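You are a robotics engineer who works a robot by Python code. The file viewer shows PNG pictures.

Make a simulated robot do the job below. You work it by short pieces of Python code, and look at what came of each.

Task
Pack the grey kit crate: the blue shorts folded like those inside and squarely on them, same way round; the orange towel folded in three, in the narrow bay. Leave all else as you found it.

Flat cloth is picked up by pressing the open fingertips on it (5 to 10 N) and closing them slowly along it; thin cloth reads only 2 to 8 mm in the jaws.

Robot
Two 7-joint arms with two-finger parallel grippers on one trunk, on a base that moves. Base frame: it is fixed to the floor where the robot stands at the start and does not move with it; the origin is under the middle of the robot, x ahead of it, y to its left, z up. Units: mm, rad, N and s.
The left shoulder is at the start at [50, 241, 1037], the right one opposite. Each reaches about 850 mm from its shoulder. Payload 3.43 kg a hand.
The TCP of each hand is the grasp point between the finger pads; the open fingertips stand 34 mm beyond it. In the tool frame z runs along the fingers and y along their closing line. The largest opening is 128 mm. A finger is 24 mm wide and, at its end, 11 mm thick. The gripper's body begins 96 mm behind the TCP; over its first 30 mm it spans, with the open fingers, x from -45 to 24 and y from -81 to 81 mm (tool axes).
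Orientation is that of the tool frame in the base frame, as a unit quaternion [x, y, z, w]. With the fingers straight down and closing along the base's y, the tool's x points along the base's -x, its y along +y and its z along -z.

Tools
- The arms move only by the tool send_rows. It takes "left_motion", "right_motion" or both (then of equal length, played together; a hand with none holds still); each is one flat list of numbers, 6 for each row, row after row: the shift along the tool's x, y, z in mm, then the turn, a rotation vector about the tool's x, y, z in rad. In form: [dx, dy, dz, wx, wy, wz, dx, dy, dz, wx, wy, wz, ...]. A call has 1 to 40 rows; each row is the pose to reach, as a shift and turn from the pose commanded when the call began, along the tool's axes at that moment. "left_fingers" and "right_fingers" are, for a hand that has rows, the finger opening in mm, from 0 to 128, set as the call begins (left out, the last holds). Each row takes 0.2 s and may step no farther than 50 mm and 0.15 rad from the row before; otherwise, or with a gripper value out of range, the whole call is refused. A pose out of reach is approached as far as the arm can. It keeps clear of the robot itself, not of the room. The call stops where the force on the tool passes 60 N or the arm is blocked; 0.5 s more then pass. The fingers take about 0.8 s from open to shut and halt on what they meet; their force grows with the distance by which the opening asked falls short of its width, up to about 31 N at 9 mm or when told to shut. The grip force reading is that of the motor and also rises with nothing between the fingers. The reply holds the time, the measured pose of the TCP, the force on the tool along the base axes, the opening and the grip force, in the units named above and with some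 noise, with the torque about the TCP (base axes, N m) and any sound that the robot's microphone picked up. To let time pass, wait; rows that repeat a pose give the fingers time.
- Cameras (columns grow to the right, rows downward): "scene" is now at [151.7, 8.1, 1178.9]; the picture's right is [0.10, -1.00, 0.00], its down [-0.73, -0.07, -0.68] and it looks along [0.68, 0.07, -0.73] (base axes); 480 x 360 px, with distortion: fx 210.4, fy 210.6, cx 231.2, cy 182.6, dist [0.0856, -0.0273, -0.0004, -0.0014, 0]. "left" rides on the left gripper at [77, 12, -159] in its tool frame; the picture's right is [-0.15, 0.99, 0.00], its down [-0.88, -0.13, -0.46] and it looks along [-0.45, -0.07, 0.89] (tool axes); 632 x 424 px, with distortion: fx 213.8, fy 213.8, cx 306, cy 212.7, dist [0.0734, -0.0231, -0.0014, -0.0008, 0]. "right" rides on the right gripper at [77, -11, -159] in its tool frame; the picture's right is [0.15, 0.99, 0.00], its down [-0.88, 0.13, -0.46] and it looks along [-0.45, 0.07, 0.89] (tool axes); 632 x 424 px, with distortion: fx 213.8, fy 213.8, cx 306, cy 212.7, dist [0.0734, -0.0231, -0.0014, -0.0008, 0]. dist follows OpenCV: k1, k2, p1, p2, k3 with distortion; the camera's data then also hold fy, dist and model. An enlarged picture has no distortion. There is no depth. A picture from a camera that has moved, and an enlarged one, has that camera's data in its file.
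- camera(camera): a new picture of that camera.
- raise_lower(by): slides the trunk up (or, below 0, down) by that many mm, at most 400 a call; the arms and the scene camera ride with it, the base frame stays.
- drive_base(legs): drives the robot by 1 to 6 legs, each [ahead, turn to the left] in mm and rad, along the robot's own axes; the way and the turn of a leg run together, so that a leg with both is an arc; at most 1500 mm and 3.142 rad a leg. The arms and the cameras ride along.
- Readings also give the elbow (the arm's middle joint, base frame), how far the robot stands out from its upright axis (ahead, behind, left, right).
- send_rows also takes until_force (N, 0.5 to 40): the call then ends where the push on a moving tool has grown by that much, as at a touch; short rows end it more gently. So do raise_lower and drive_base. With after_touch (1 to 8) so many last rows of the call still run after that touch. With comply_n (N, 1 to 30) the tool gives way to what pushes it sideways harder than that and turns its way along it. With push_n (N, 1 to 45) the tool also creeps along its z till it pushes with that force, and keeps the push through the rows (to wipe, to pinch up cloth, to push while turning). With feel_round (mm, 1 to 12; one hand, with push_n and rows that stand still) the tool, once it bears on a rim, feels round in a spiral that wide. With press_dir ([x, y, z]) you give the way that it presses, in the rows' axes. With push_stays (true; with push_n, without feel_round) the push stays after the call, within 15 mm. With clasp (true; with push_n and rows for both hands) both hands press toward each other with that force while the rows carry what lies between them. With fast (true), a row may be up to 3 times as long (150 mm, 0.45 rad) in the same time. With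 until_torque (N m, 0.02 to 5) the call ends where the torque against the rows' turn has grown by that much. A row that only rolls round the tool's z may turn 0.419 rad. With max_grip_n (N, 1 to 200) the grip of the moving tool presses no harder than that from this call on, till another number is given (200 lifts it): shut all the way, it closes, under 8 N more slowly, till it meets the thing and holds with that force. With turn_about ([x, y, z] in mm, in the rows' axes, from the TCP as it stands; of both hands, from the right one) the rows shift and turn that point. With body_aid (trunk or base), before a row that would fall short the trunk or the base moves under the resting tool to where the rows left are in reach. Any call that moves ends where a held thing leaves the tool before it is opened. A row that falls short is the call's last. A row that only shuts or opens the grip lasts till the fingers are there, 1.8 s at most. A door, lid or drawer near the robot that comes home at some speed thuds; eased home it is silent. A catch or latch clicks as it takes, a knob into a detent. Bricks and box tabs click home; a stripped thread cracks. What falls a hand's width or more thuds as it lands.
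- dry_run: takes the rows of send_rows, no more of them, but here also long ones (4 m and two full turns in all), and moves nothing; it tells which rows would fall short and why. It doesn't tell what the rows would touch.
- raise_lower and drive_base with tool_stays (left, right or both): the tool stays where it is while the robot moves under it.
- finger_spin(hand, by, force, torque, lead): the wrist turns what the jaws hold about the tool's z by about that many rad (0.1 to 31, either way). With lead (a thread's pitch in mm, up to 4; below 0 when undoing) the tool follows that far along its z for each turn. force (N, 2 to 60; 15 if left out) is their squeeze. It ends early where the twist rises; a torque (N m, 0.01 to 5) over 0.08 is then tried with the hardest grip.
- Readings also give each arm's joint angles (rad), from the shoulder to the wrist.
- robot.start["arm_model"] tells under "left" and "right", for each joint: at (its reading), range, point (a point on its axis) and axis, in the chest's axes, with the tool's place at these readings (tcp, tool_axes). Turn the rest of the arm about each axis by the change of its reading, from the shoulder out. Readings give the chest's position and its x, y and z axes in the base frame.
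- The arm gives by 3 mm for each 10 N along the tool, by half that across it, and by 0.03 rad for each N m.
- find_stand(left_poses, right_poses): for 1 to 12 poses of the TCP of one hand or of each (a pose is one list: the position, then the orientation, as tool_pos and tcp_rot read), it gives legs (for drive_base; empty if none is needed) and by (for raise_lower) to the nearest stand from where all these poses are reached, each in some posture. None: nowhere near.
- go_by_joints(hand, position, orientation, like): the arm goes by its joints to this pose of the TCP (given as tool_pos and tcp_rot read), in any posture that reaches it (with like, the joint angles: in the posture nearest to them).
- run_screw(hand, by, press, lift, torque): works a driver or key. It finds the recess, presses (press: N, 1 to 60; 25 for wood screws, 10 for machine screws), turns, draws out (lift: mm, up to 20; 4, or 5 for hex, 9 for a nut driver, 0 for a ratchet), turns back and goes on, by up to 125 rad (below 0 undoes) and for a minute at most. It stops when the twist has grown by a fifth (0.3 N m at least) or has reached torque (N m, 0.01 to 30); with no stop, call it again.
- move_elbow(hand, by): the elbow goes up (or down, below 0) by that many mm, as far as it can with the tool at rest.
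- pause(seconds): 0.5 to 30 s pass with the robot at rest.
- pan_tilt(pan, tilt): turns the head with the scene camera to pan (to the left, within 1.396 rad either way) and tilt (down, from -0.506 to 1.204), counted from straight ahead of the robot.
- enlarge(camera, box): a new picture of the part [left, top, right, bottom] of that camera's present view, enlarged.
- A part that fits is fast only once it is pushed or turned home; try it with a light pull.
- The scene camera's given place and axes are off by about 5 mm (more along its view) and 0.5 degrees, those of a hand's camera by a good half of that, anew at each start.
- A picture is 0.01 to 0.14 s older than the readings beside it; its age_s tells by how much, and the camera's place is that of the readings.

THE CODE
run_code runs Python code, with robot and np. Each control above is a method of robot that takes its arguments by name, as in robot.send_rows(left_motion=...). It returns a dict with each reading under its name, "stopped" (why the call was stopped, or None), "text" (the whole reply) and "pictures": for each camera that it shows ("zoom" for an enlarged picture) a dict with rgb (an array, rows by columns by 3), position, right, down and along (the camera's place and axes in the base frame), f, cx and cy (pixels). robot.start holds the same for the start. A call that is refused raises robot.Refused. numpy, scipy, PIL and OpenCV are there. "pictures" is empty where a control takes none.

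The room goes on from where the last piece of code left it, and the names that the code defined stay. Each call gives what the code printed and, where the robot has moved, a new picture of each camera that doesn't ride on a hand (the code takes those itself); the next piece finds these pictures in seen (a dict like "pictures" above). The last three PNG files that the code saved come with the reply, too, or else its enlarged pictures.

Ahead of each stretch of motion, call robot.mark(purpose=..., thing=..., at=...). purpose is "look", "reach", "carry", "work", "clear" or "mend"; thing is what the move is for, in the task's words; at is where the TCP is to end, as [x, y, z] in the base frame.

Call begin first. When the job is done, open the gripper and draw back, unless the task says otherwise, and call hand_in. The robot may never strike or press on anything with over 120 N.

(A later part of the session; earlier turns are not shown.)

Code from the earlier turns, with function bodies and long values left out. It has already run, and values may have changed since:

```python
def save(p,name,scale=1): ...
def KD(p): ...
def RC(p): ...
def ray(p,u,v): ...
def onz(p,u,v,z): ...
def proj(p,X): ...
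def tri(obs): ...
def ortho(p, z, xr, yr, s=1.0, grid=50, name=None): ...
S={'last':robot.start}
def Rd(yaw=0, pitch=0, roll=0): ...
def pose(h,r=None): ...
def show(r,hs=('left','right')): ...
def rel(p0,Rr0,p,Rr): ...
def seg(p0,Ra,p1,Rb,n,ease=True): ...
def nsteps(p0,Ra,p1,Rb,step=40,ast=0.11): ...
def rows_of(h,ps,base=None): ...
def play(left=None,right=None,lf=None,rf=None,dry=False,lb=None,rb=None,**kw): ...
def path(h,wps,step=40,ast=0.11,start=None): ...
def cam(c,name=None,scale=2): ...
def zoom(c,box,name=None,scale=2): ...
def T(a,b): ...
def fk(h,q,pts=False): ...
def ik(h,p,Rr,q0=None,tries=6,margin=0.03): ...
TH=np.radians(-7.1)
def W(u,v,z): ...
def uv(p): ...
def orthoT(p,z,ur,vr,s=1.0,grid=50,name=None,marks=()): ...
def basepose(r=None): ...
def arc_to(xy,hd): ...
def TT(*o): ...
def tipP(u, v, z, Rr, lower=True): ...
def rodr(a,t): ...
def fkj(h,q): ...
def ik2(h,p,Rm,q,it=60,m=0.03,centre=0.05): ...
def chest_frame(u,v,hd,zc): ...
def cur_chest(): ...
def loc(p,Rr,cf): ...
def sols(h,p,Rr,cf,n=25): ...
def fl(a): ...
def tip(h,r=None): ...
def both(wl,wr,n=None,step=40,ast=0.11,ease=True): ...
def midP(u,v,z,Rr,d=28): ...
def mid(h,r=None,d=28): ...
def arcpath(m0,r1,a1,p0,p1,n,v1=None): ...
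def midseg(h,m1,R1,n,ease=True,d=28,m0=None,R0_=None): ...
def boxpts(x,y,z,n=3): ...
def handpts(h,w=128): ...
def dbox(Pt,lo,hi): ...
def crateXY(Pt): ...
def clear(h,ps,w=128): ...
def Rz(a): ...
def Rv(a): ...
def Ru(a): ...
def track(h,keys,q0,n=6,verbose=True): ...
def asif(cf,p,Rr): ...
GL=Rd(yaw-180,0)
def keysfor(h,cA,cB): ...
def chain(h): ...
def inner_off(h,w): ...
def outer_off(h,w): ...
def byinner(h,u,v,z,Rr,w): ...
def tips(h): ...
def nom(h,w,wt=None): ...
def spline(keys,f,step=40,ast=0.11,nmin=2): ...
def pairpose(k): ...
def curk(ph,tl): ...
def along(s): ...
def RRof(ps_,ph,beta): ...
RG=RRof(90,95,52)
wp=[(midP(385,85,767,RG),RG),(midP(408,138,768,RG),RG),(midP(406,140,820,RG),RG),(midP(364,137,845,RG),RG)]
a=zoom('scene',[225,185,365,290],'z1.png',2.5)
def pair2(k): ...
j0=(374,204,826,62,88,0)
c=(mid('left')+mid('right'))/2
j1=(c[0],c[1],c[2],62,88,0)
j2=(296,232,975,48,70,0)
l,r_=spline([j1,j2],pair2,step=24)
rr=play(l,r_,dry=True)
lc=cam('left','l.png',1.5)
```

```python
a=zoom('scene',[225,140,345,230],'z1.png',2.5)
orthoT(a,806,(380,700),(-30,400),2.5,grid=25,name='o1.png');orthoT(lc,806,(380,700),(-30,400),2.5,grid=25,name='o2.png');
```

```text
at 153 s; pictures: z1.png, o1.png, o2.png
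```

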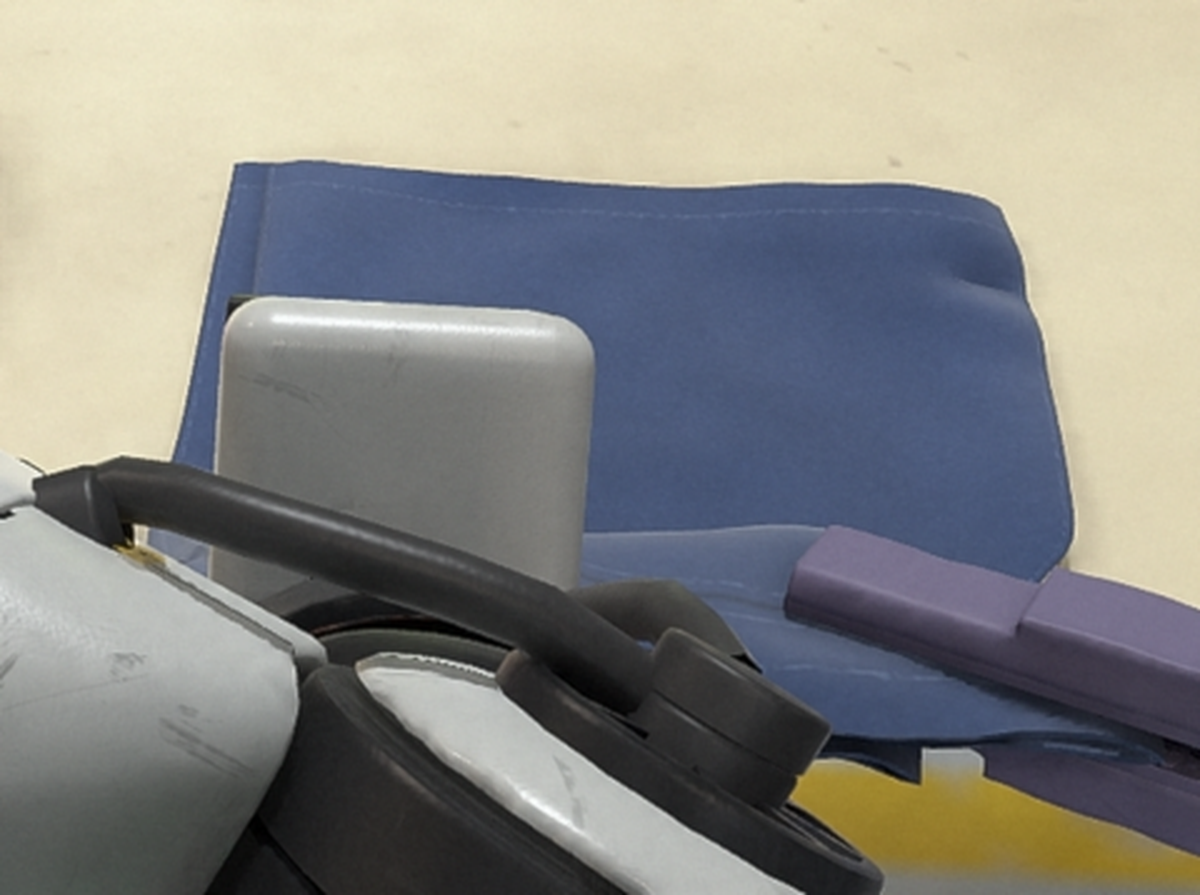

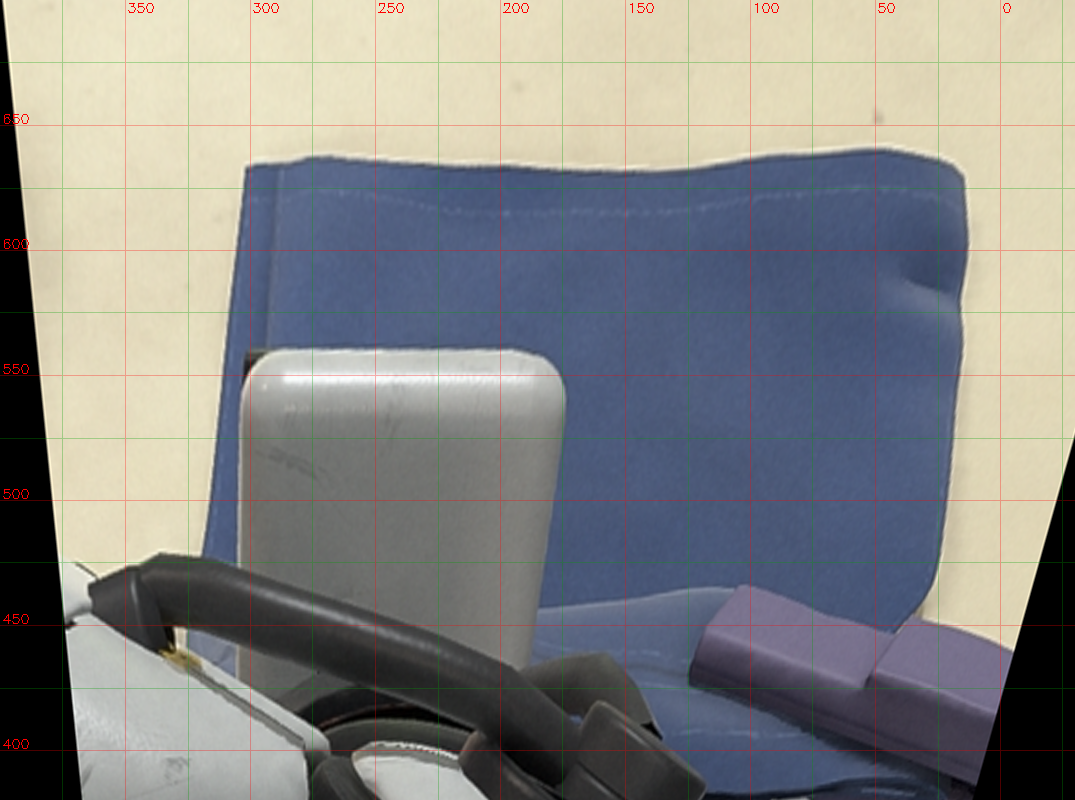

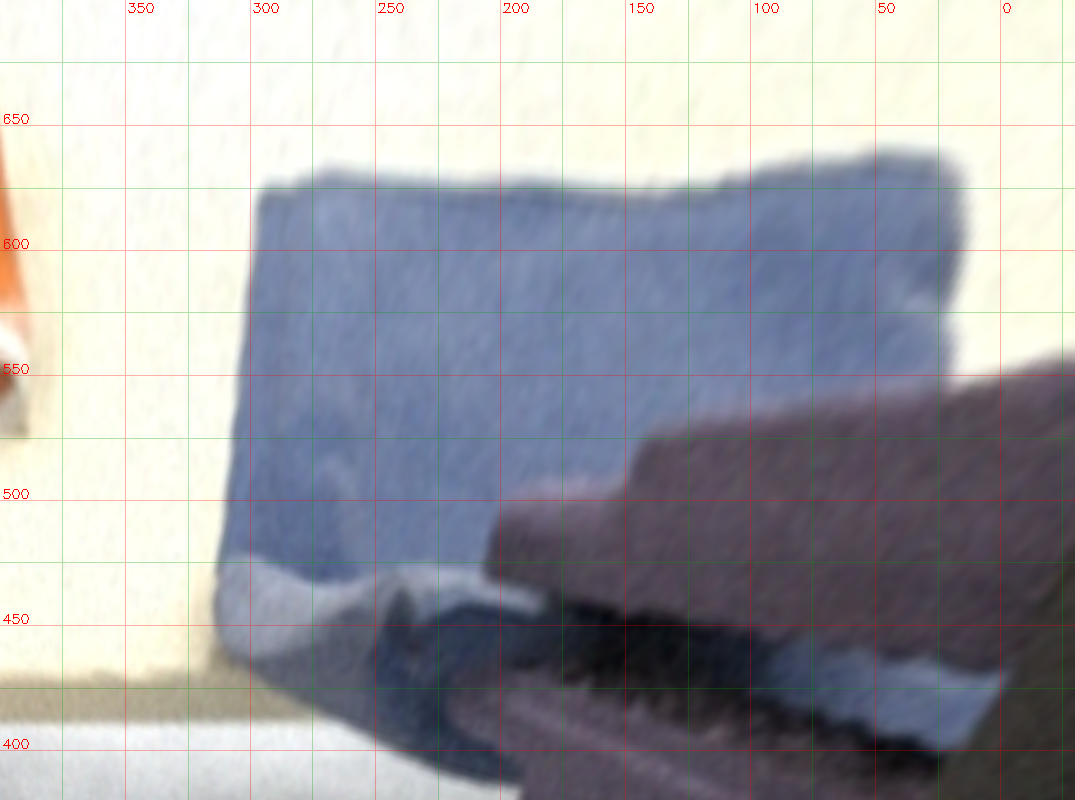

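```python
j3=(283,246,1012,42,60,0)
l,r_=spline([j2,j3],pair2,step=22)
rr=play(l,r_,dry=True)
cf=chest_frame(165,303,-1,1187)
jf=[(490,250,1010,42,60,0),(555,251,945,5,15,0),(602,251,842,-35,-30,0)]
Q=[pair2(k) for k in jf]
play([asif(cf,*q[0]) for q in Q],[asif(cf,*q[1]) for q in Q],dry=True)
if 'every row' in rr['text']:
    robot.mark(purpose='work',thing='blue shorts',at=fl(Q[-1][0][0]))
    play(l,r_); print(mid('left'),mid('right'))
    lc=cam('left','l.png',1.5); orthoT(lc,806,(380,700),(-30,400),2.5,grid=25,name='o2.png');a=zoom('scene',[225,140,345,230],'z1.png',2.5)
```

```text
every row is in reach
left hand would fall short: row 1, 2 (row 1: the arm would meet the robot's body; short by 44.0 mm and 0.035 rad; another posture of the arm reaches the last pose; with body_aid the robot looks for a place from which the rows are in reach)
right hand would fall short: row 1, 2, 3 (row 1: joint 3, 5 at its end (1 is at the shoulder); short by 42.0 mm and 0.07 rad; another posture of the arm reaches the last pose; with body_aid the robot looks for a place from which the rows are in reach)
t 154.9 stopped None
  left [297.9, 265.3, 1032.3] [0.7, 0.618, 0.236, 0.269] F [1.1, 2.0, 0.2] w 7.8 g 21.9 elb [282.0, 547.0, 1250.0]
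  right [292.1, 133.9, 1020.6] [0.696, -0.41, 0.059, -0.587] F [-2.5, -4.7, -2.4] w 5.2 g 31.5 elb [-52.0, -225.0, 1213.0]
   ["left joints allow a turn about the tool's z of: [3.665, -2.793]", "right joints allow a turn about the tool's z of: [0.175, -5.934]"]
[ 281.5  300.  1011.5] [ 286.3  192.3 1012.1]
at 155 s; pictures: scene, l.png, o2.png, z1.png
```

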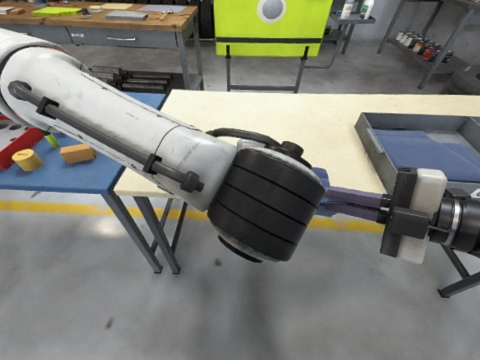

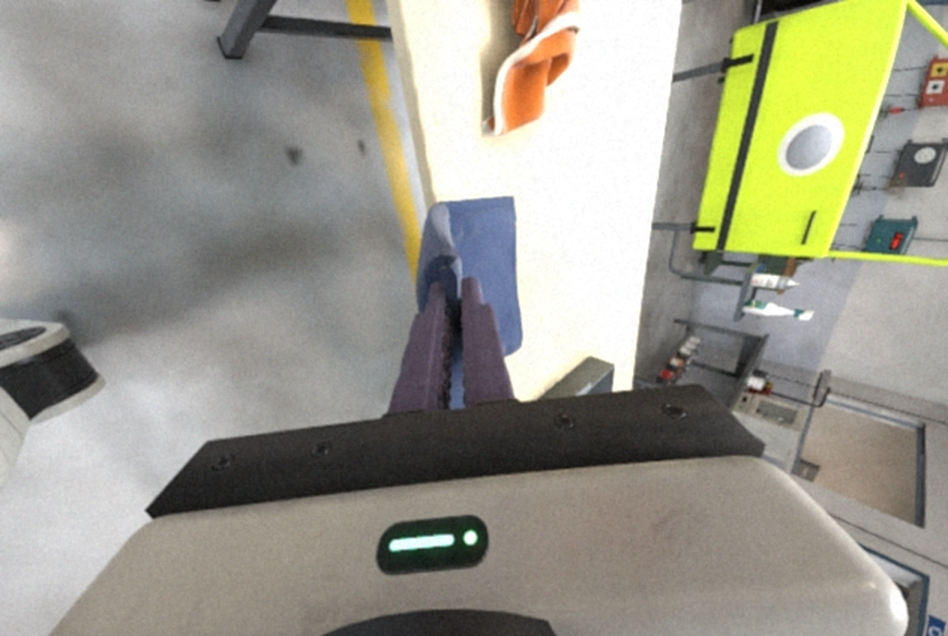

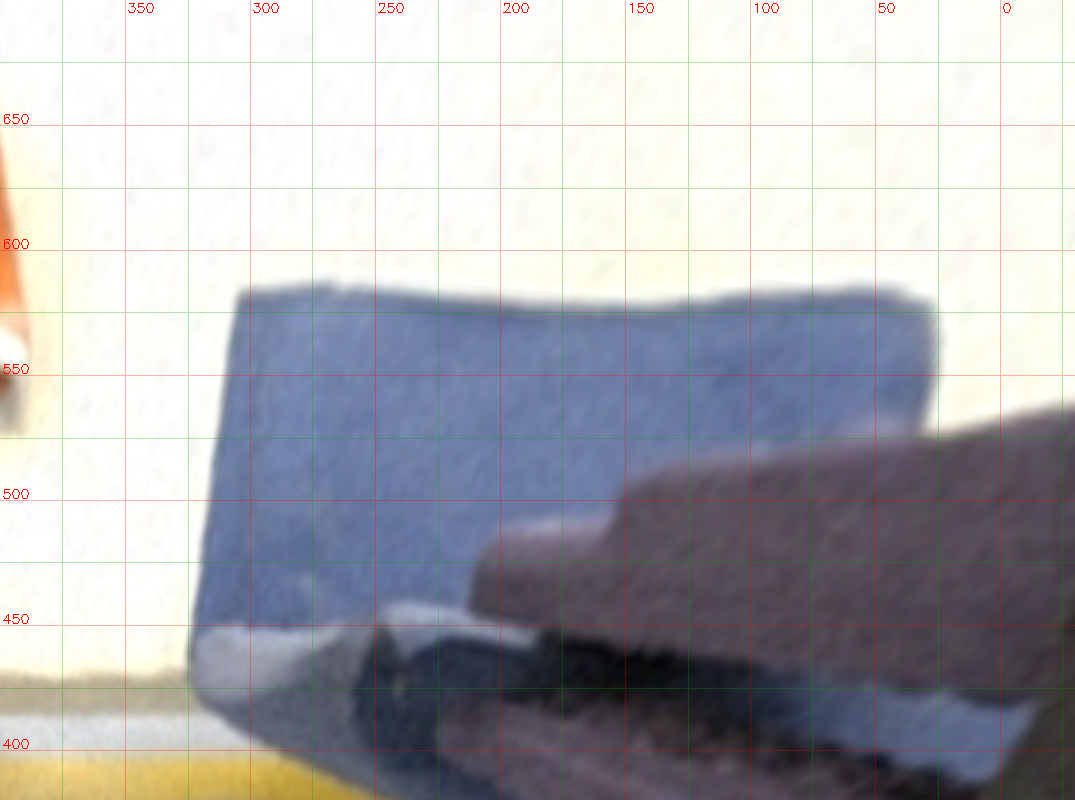

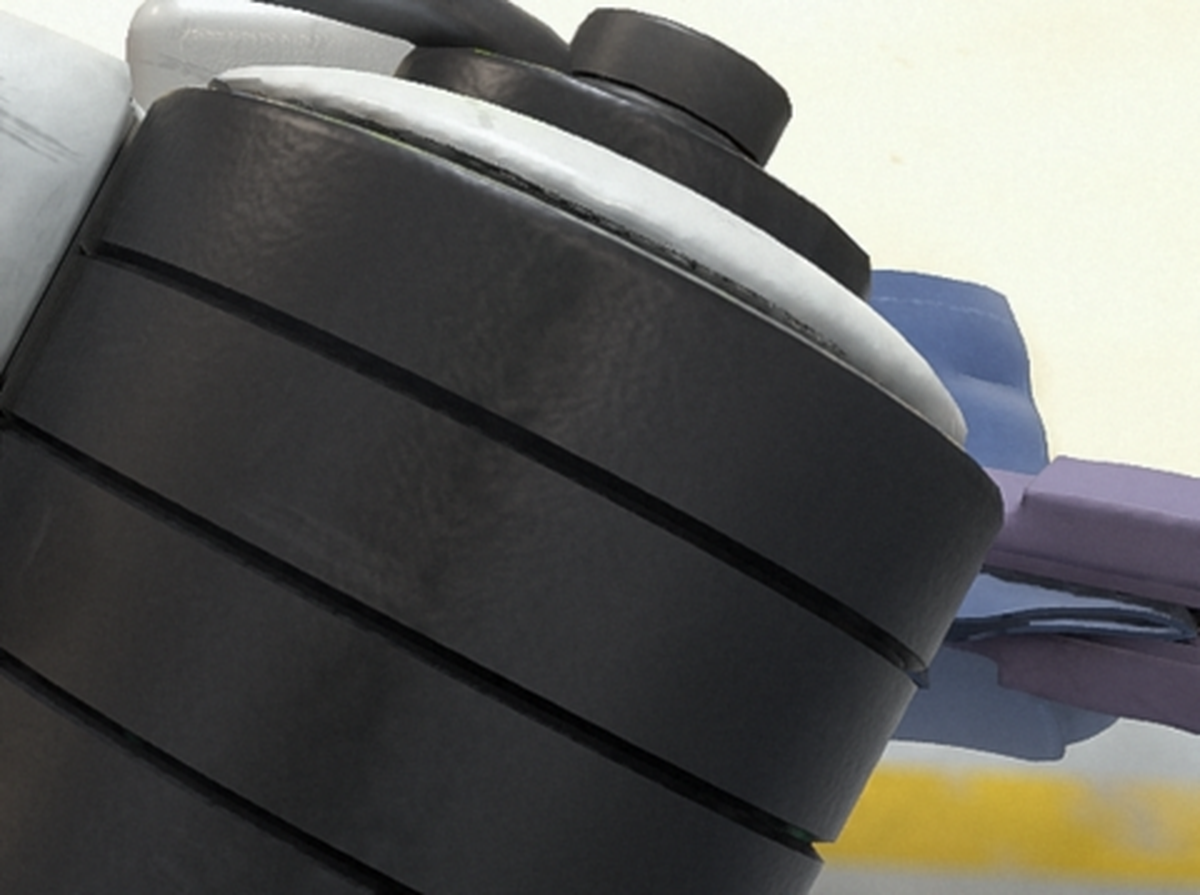

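```python
print(S['last']['left_joint angles'],S['last']['right_joint angles'])
def tst(seq):
    L_=[];R_=[]
    for uu,k in seq:
        q=pair2(k); cf=chest_frame(uu,303,-1,1187); L_.append(asif(cf,*q[0])); R_.append(asif(cf,*q[1]))
    return play(L_,R_,dry=True)
tst([(-144,(300,248,1015,10,25,0)),(90,(534,250,1015,10,25,0)),(90,(570,250,930,-10,0,0)),(90,(600,251,845,-20,-15,0))]);
tst([(-144,(300,248,1015,10,25,0)),(130,(574,250,930,-10,0,0)),(130,(600,251,845,-28,-25,0))]);
tst([(-144,(300,248,1015,10,25,0)),(160,(574,250,930,-10,0,0)),(160,(600,251,845,-33,-30,0))]);
```

```text
[1.782, 0.171, -1.646, 2.173, 1.059, -1.738, 0.429] [2.047, 1.323, -2.461, 2.253, -2.843, -0.183, 3.028]
right hand would fall short: row 1, 2, 3, 4 (row 1: joint 3, 7 at its end (1 is at the shoulder); short by 22.0 mm and 0.576 rad; another posture of the arm reaches the last pose; with body_aid the robot looks for a place from which the rows are in reach)
right hand would fall short: row 1, 2, 3 (row 1: joint 3, 7 at its end (1 is at the shoulder); short by 22.0 mm and 0.576 rad; another posture of the arm reaches the last pose; with body_aid the robot looks for a place from which the rows are in reach)
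right hand would fall short: row 1, 2, 3 (row 1: joint 3, 7 at its end (1 is at the shoulder); short by 22.0 mm and 0.576 rad; another posture of the arm reaches the last pose; with body_aid the robot looks for a place from which the rows are in reach)
at 155 s; pictures: scene
```

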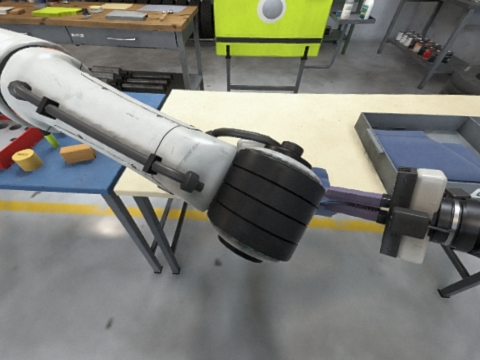

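```python
q0=np.array(S['last']['right_joint angles']); cf=cur_chest()
pR,RRn=pose('right'); pp,Rm=loc(pR,RRn,cf)
X,A,J,PP=fkj('right',q0); fa=(PP[5]-PP[3]); fa/=np.linalg.norm(fa); print('forearm',fa,'tool z',A[:,2],'elbow',PP[3],'wrist',PP[5])
for nm,k,uu in [('j3',j3,-144),('a',(300,248,1015,10,25,0),-144),('b',(574,250,930,-10,0,0),130),('c',(600,251,845,-28,-25,0),130)]:
    c_=chest_frame(uu,303,-1,1187); p,Rr=pair2(k)[1]
    print(nm,loc(p,Rr,c_)[1][:,2])
    for q,el in sols('right',p,Rr,c_,n=16): print('    ',q,el.round())
```

```text
forearm [ 0.61  0.69 -0.4 ] tool z [ 0.44  0.84 -0.31] elbow [ 135.6  -538.64   26.59] wrist [ 318.29 -332.41  -93.73]
j3 [ 0.45  0.84 -0.31]
     [-0.71  2.29  0.08  2.28 -1.69 -0.59  2.06] [ 199. -474.  142.]
     [-0.73  2.21  0.13  2.28  1.39  0.51 -1.06] [ 189. -489.  126.]
     [ 0.04  0.47  0.11  2.28  1.41 -1.25 -1.75] [  80. -384. -274.]
     [ 0.03  0.57  0.06  2.28 -1.69  1.15  1.41] [  77. -410. -260.]
     [ 2.1   1.29 -2.54  2.28 -2.54 -0.16  2.73] [ 141. -536.   35.]
     [-0.97  1.88  0.53  2.28  0.77  0.18 -0.56] [ 145. -534.   44.]
a [ 0.18  0.81 -0.56]
     [-0.68  2.4   0.28  2.01 -2.68 -0.54 -2.55] [ 211. -447.  168.]
     [ 1.01  1.13 -0.98  2.01  1.97 -0.92 -1.25] [ 181. -514.  -69.]
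     [ 0.48  0.42 -0.02  2.01  1.42 -1.73 -1.14] [ 200. -367. -242.]
     [ 0.49  0.47 -0.06  2.01 -1.68  1.67  2.  ] [ 197. -381. -235.]
     [-0.87  2.15  0.61  2.01 -0.21  0.51  1.16] [ 197. -495.  103.]
     [-0.68  2.41  0.27  2.01  0.49  0.55  0.56] [ 212. -444.  171.]
b [-0.08  0.78 -0.62]
     [ 0.63  0.66 -0.48  1.69  1.69 -1.52 -1.05] [ 211. -425. -192.]
     [ 0.78  0.82 -0.76  1.69 -1.27  1.33  2.05] [ 216. -459. -147.]
     [ 1.78  0.9  -2.16  1.69 -0.43  0.82  1.56] [ 254. -474.   31.]
     [-1.06  2.49  0.47  1.69  0.19  0.78  1.1 ] [ 279. -423.  106.]
c [-0.34  0.76 -0.56]
     [ 0.85  0.47 -0.76  1.02 -1.35  1.67  2.01] [ 272. -368. -176.]
     [ 0.75  0.32 -0.39  1.02  1.47 -1.86 -1.12] [ 265. -330. -206.]
     [ 1.49 -0.31  2.18  1.02  1.71  1.88  0.98] [ 348. -161.  -36.]
     [ 1.41  0.56 -2.    1.02  2.78 -1.28 -1.46] [ 317. -392.  -51.]
at 155 s; pictures: none, as the robot has not moved
```

```python
def pair3(k):
    u,v,z,phL,phR,dy,gap=k; c=W(u,v,z)
    Rl=Rz(90)*Ru(-phL)*GL; Rr=Rz(dy)*RRof(95,phR,52)
    return [(c+W(-2,54,0)-28*Rl.as_matrix()[:,2],Rl),(c+W(2,-54+gap,0)-28*Rr.as_matrix()[:,2],Rr)]
def tst3(seq):
    L_=[];R_=[]
    for uu,k in seq:
        q=pair3(k); cf=chest_frame(uu,303,-1,1187); L_.append(asif(cf,*q[0])); R_.append(asif(cf,*q[1]))
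    return play(L_,R_,dry=True)
b=basepose(); bu=uv([b[0],b[1],0]); print(bu,np.degrees(b[2]-TH))
for dy in (-12,-20,-28):
    print(dy)
    tst3([(-144,(290,247,1015,35,62,dy,8)),(-144,(300,248,1015,22,40,dy,8)),(-144,(310,249,1015,10,20,dy*0.6,4)),(130,(574,250,930,-10,0,0,0)),(130,(600,251,845,-28,-25,0,0))]);
```

```text
[-147.4  312.5    0. ] -1.4943669269623485
-12
every row is in reach
-20
every row is in reach
-28
right hand would fall short: row 1, 2 (row 1: joint 4 at its end (1 is at the shoulder); short by 9.0 mm and 0.175 rad; another posture of the arm reaches the last pose; with body_aid the robot looks for a place from which the rows are in reach)
at 155 s; pictures: scene
```

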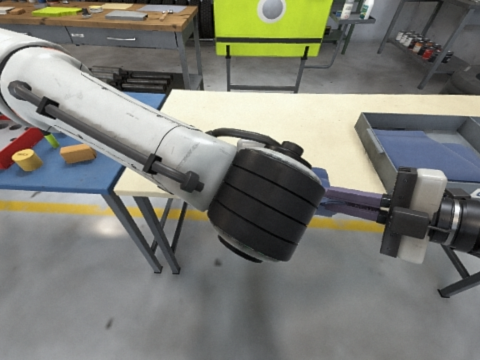

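```python
m0=(283,246,1012,42,60,0,0); m1=(290,248,1012,34,60,-16,8); m2=(296,250,1008,22,40,-16,8); m3=(296,253,1002,8,18,-5,2)
l,r_=spline([m0,m1,m2,m3],pair3,step=25,ast=0.09)
rr=play(l,r_,dry=True)
if 'every row' in rr['text']:
    robot.mark(purpose='work',thing='blue shorts',at=fl(pair3((600,251,845,-28,-25,0,0))[0][0]))
    r=play(l,r_); print(mid('left'),mid('right'),r['right_joint angles'])
    lc=cam('left','l.png',1.5); rc=cam('right','r.png',1.5)
```

```text
every row is in reach
t 158.4 stopped None
  left [325.4, 268.4, 1030.2] [0.746, 0.662, 0.045, 0.05] F [-0.3, 1.8, -0.2] w 7.6 g 21.5 elb [287.0, 570.0, 1223.0]
  right [312.0, 141.4, 1019.3] [0.641, -0.62, -0.181, -0.415] F [-1.2, -3.1, -1.6] w 5.2 g 31.5 elb [1.0, -212.0, 1152.0]
   ["left joints allow a turn about the tool's z of: [2.793, -2.967]", "right joints allow a turn about the tool's z of: [1.047, -5.061]"]
[ 293.5  306.6 1002.5] [ 297.4  200.9 1002.8] [1.293, 1.166, -1.333, 2.016, -1.093, 0.822, 1.998]
at 159 s; pictures: scene, l.png, r.png
```

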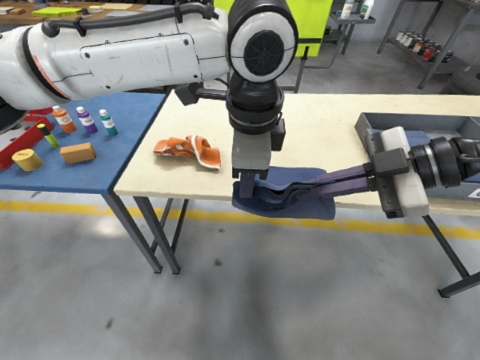

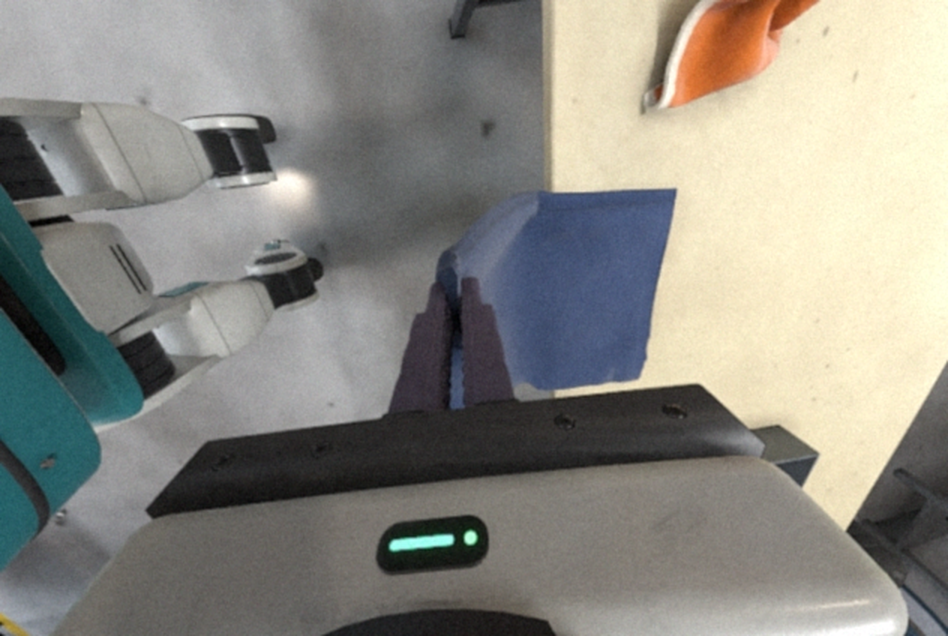

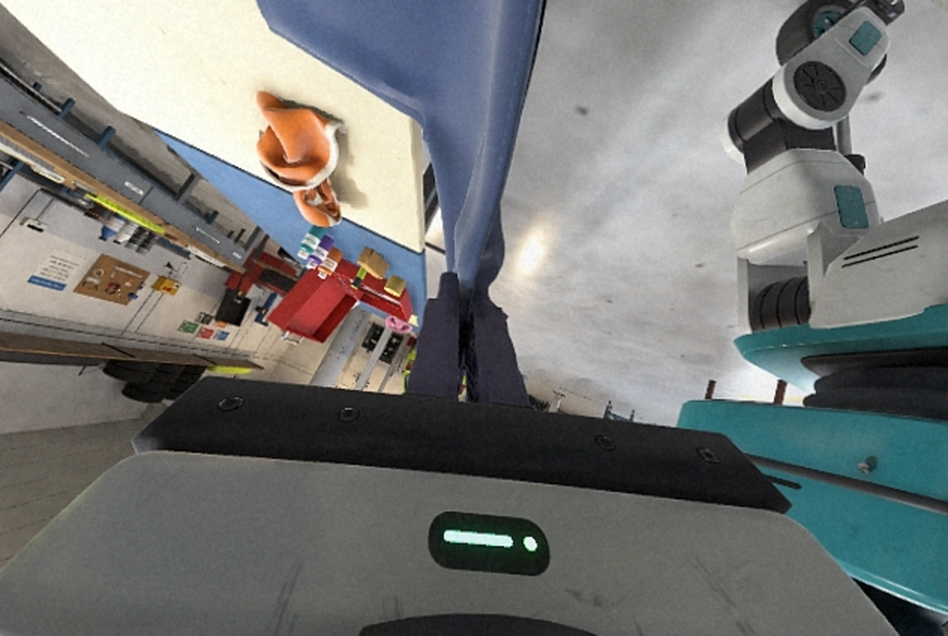

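```python
show(robot.drive_base(legs=[[262,0]])); c=(mid('left')+mid('right'))/2; print(c)
n0=(c[0],c[1]-1,c[2],8,18,-5,2); n1=(575,252,940,-8,0,0,0); n2=(590,253,868,-22,-18,0,0)
l,r_=spline([n0,n1,n2],pair3,step=25,ast=0.09)
rr=play(l,r_,dry=True)
if 'every row' in rr['text']:
    play(l,r_); print(mid('left'),mid('right'))
s_=cam('scene','s.png');lc=cam('left','l.png',1.5); rc=cam('right','r.png',1.5)
```

```text
t 160.8 stopped None
  left [584.9, 229.9, 1029.8] [0.746, 0.662, 0.045, 0.05] F [0.1, 1.0, -0.5] w 7.6 g 21.6 elb [545.0, 530.9, 1223.0]
  right [571.6, 102.6, 1018.5] [0.64, -0.621, -0.181, -0.415] F [-2.2, -4.5, -1.9] w 5.2 g 31.1 elb [260.0, -251.1, 1152.0]
[ 557.8   247.45 1002.05]
every row is in reach
t 163.3 stopped None
  left [631.9, 230.3, 894.2] [0.736, 0.65, -0.125, -0.139] F [1.0, 1.2, -0.3] w 7.6 g 21.5 elb [538.0, 460.0, 1135.0]
  right [616.2, 102.1, 884.3] [-0.567, 0.687, 0.4, 0.215] F [0.0, -2.7, -3.5] w 5.2 g 31.2 elb [373.0, -168.0, 1091.9]
   ["left joints allow a turn about the tool's z of: [2.269, -3.665]", "right joints allow a turn about the tool's z of: [1.222, -4.887]"]
[588.3 306.5 868.2] [591.7 199.  867.9]
at 164 s; pictures: scene, s.png, l.png, r.png
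```

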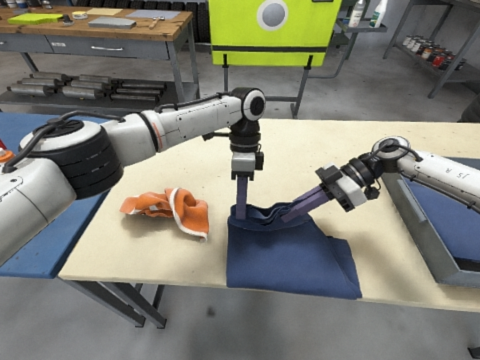

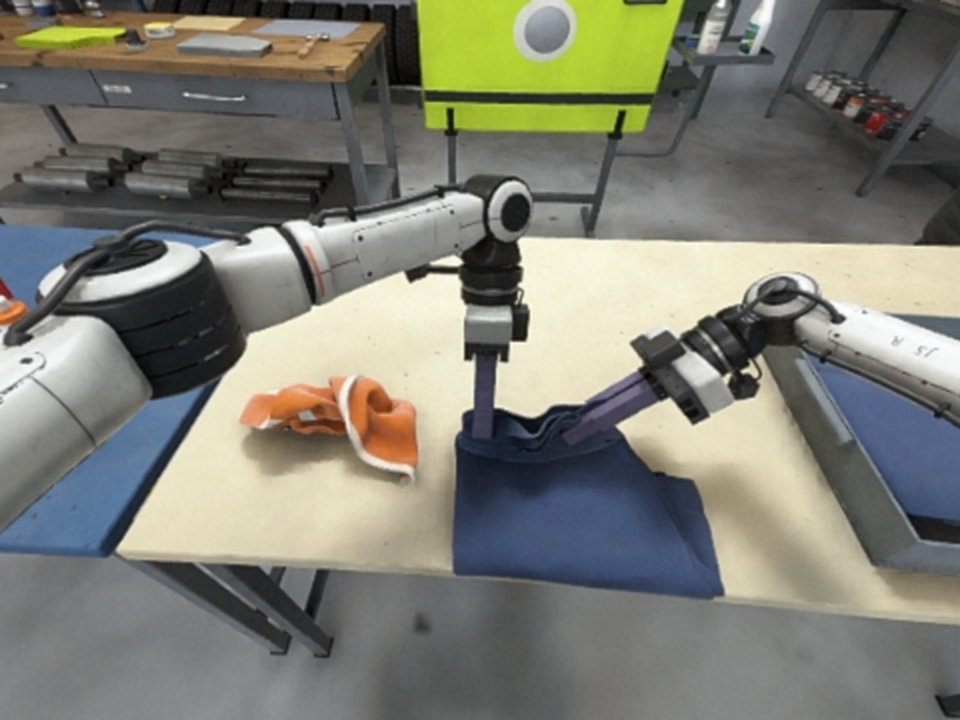

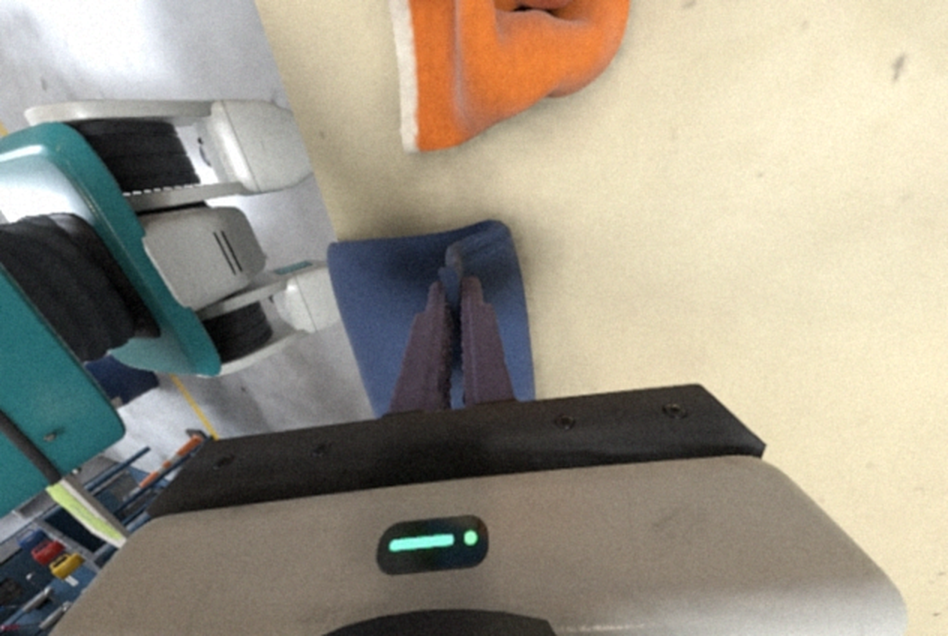

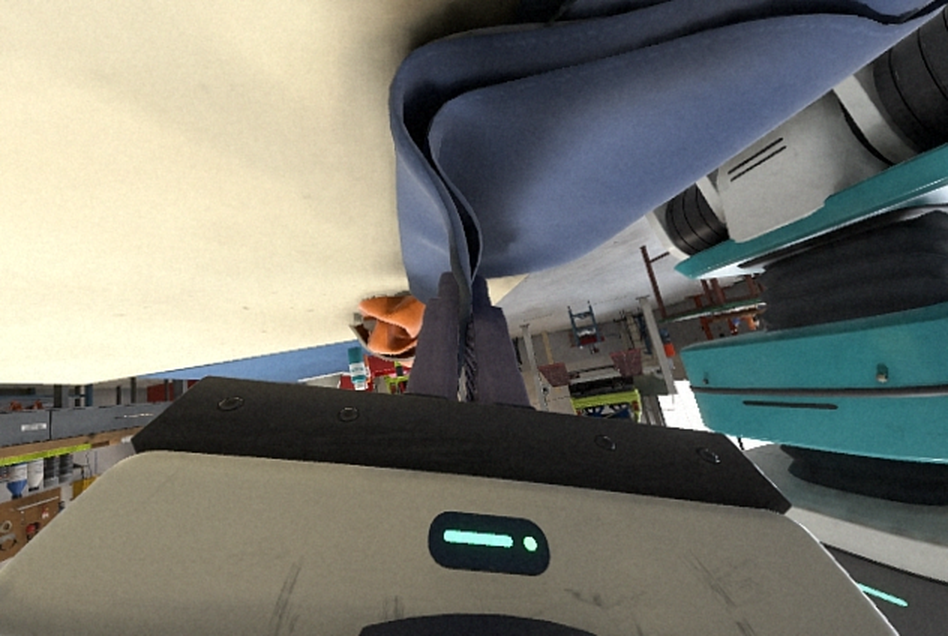

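```python
a=zoom('scene',[210,190,380,317],'z1.png',2.5)
orthoT(a,812,(380,720),(-30,400),2.5,grid=25,name='o1.png');orthoT(lc,812,(380,720),(-30,400),2.5,grid=25,name='o2.png');
print('apex left',TT((s_,454,572,2),(lc,331,244,1.5)))
```

```text
apex left (array([430.9, 329. , 799.3]), [3.6, 3.6])
at 164 s; pictures: z1.png, o1.png, o2.png
```

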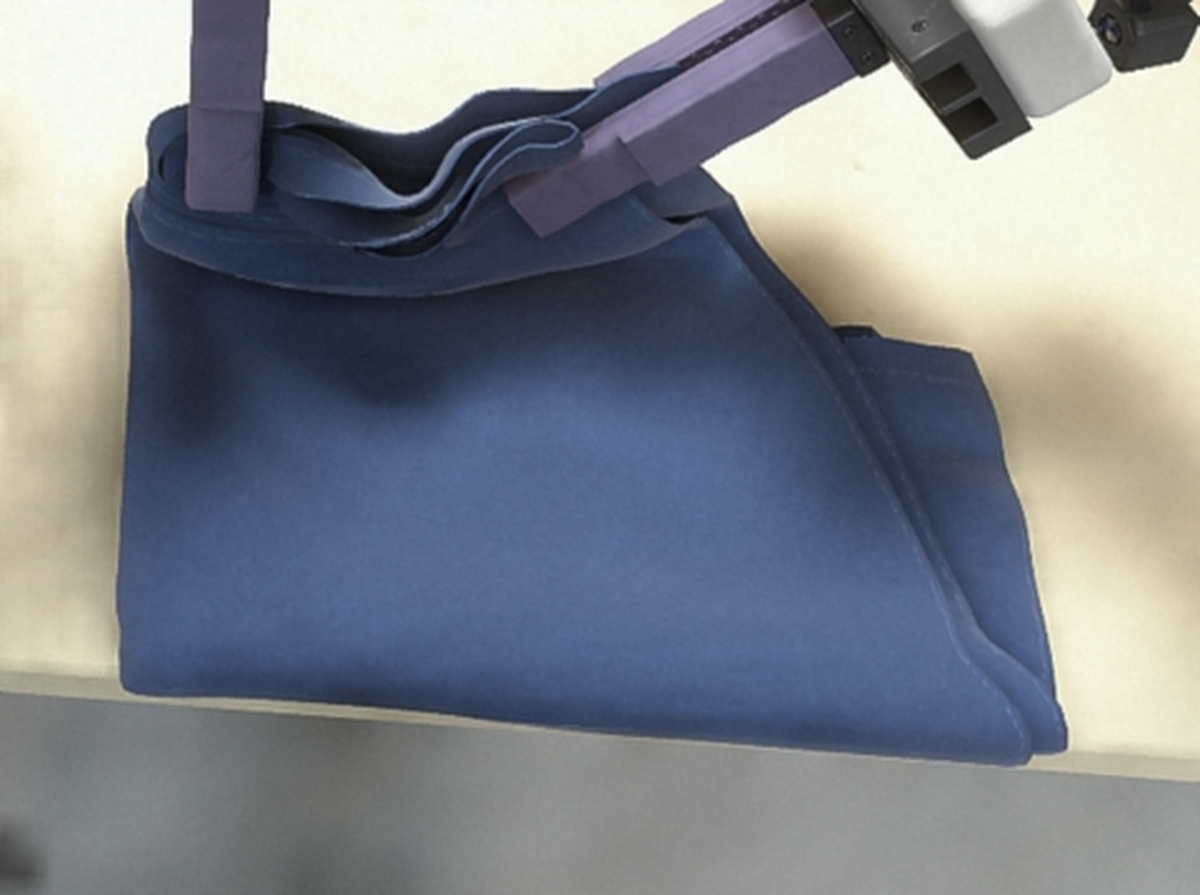

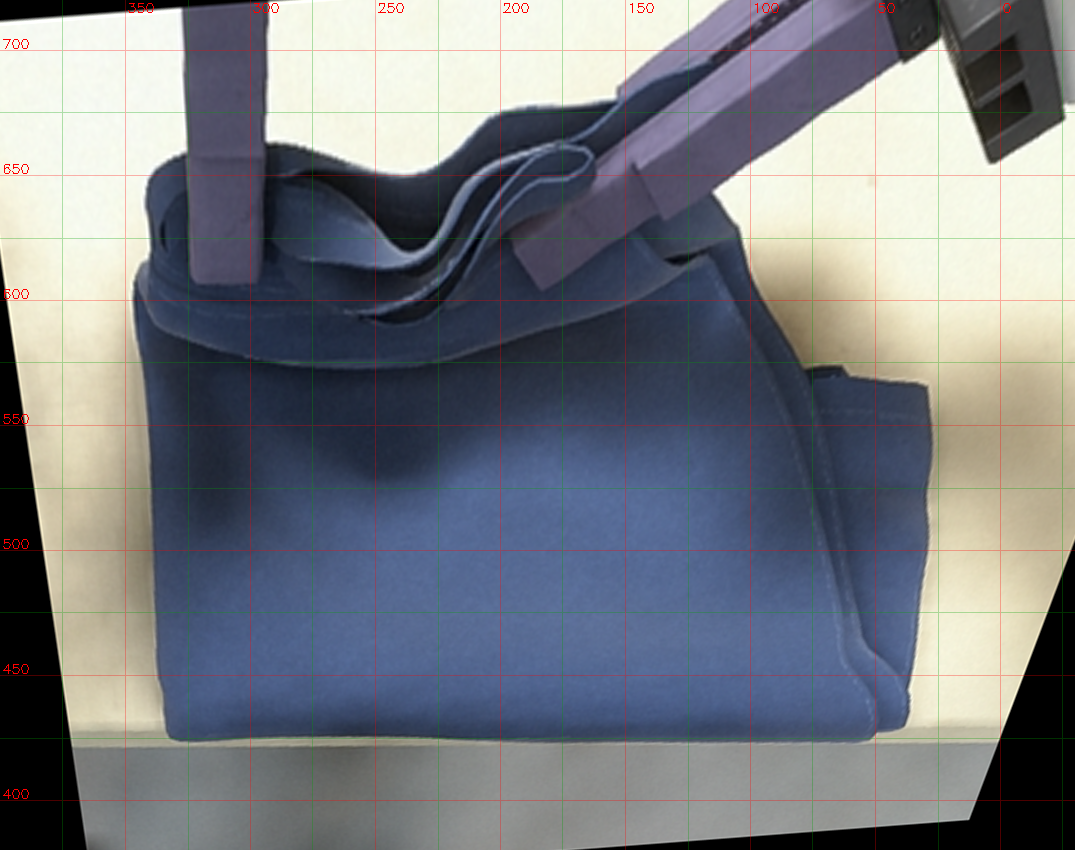

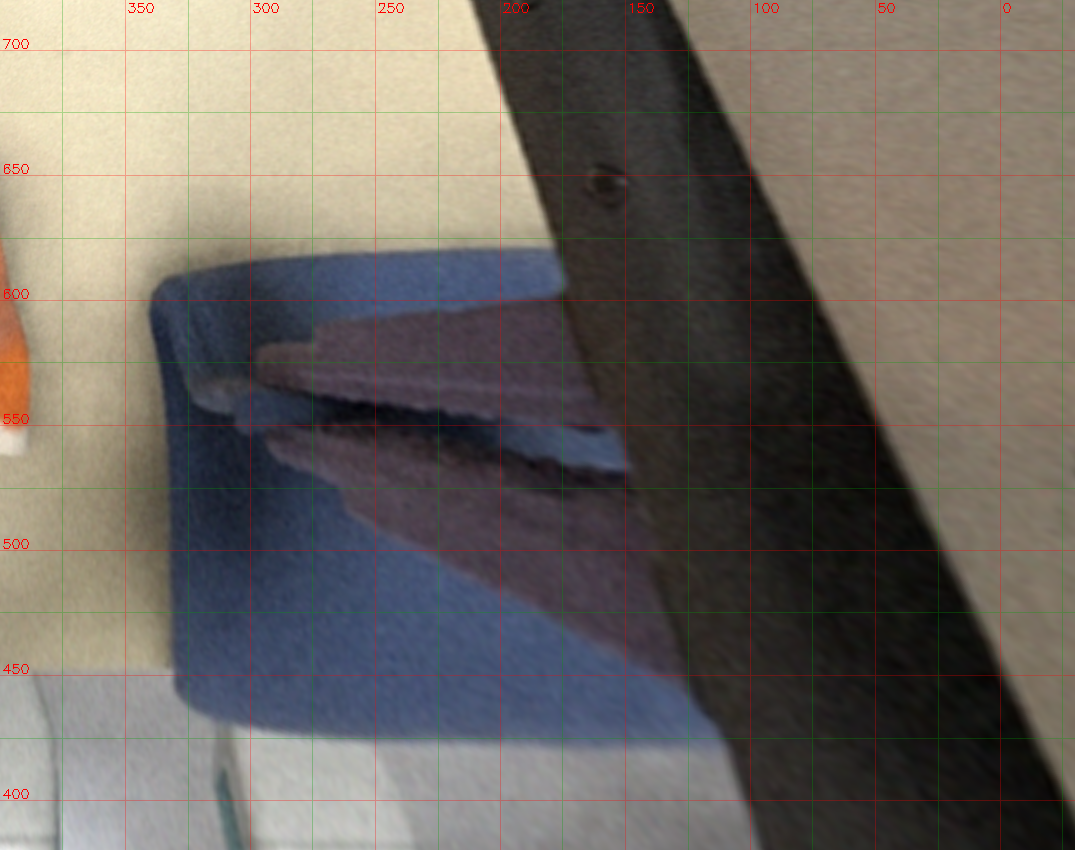

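```python
ks=[n2,(550,253,955,-15,-8,0,0),(480,253,1020,-12,-2,0,0),(430,253,1022,-10,0,0,0),(430,253,992,-10,0,0,0),(470,253,978,-14,-6,0,0),(530,253,926,-22,-18,0,0),(575,253,868,-30,-28,0,0)]
l,r_=spline(ks,pair3,step=24,ast=0.09); print(len(l))
rr=play(l,r_,dry=True)
if 'every row' in rr['text']:
    robot.mark(purpose='mend',thing='blue shorts',at=fl(l[-1][0]))
    play(l,r_); print(mid('left'),mid('right'))
    a=zoom('scene',[210,195,390,330],'z1.png',2.5)
    orthoT(a,812,(340,680),(-30,400),2.5,grid=25,name='o1.png'); rc=cam('right','r.png',1.5)
```

```text
23
every row is in reach
t 168.8 stopped None
  left [620.4, 232.4, 892.3] [0.724, 0.639, -0.172, -0.197] F [2.4, 1.0, -0.1] w 7.6 g 20.5 elb [531.0, 431.0, 1135.0]
  right [604.6, 103.6, 883.1] [-0.531, 0.7, 0.451, 0.157] F [-2.3, -4.1, -2.4] w 5.2 g 31.1 elb [385.0, -156.0, 1091.0]
   ["left joints allow a turn about the tool's z of: [2.094, -3.84]", "right joints allow a turn about the tool's z of: [1.396, -5.061]"]
[572.8 307.4 868.1] [577.2 198.8 867.9]
at 169 s; pictures: scene, z1.png, o1.png, r.png
```

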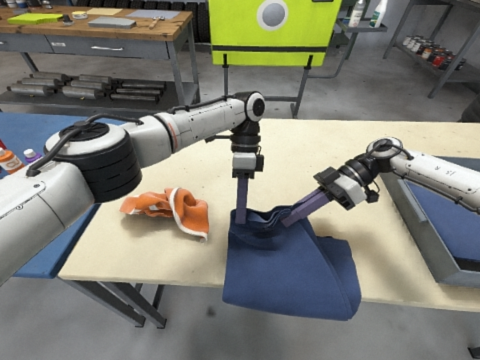

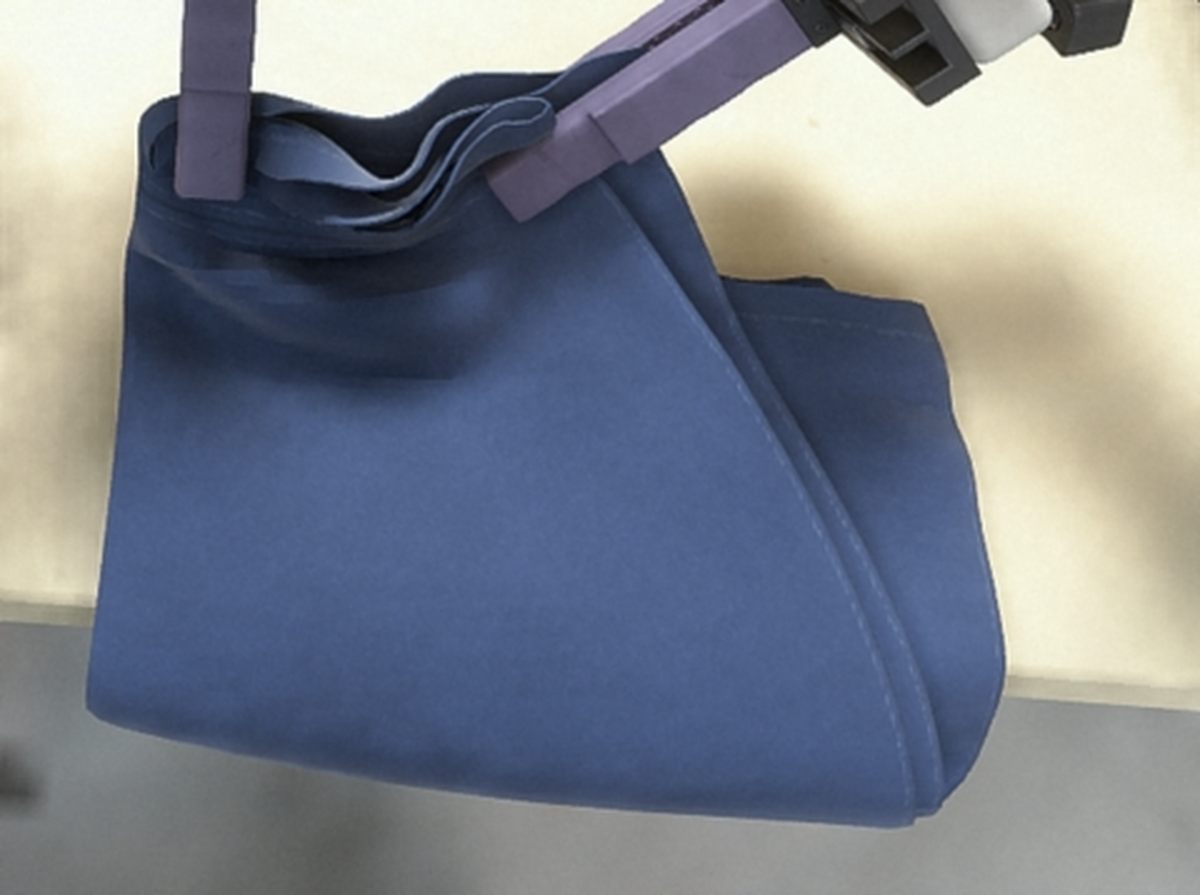

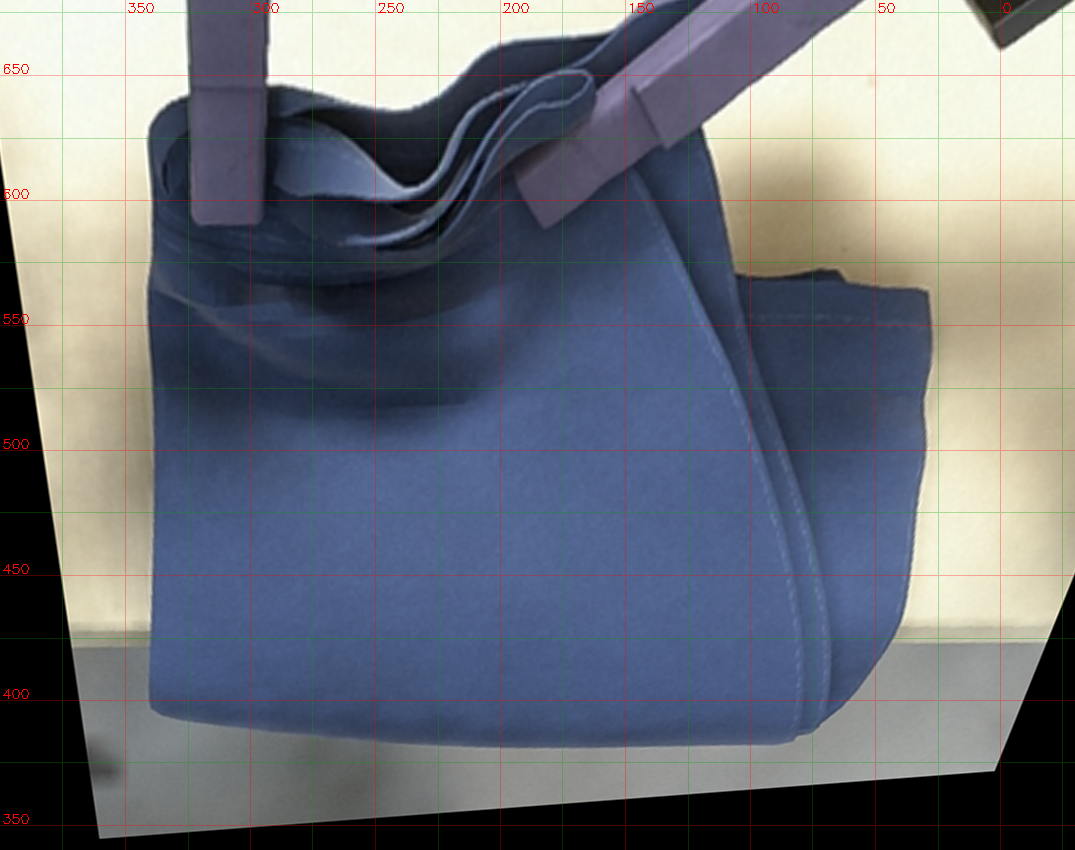

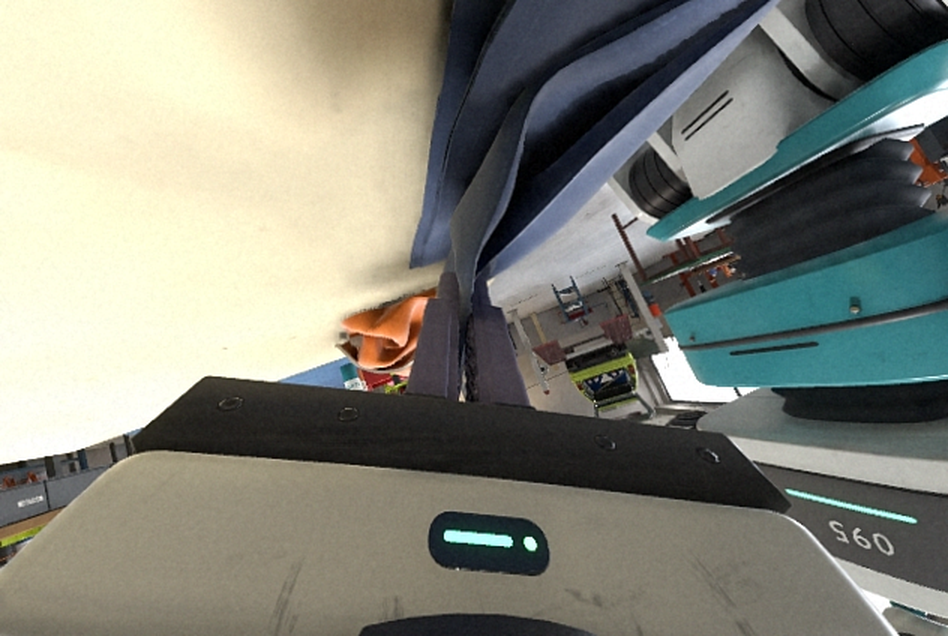

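```python
ps=cam('scene','s.png',2)
pl=cam('left','l.png',2)
pr=cam('right','r.png',2)
```

```text
at 169 s; pictures: s.png, l.png, r.png
```

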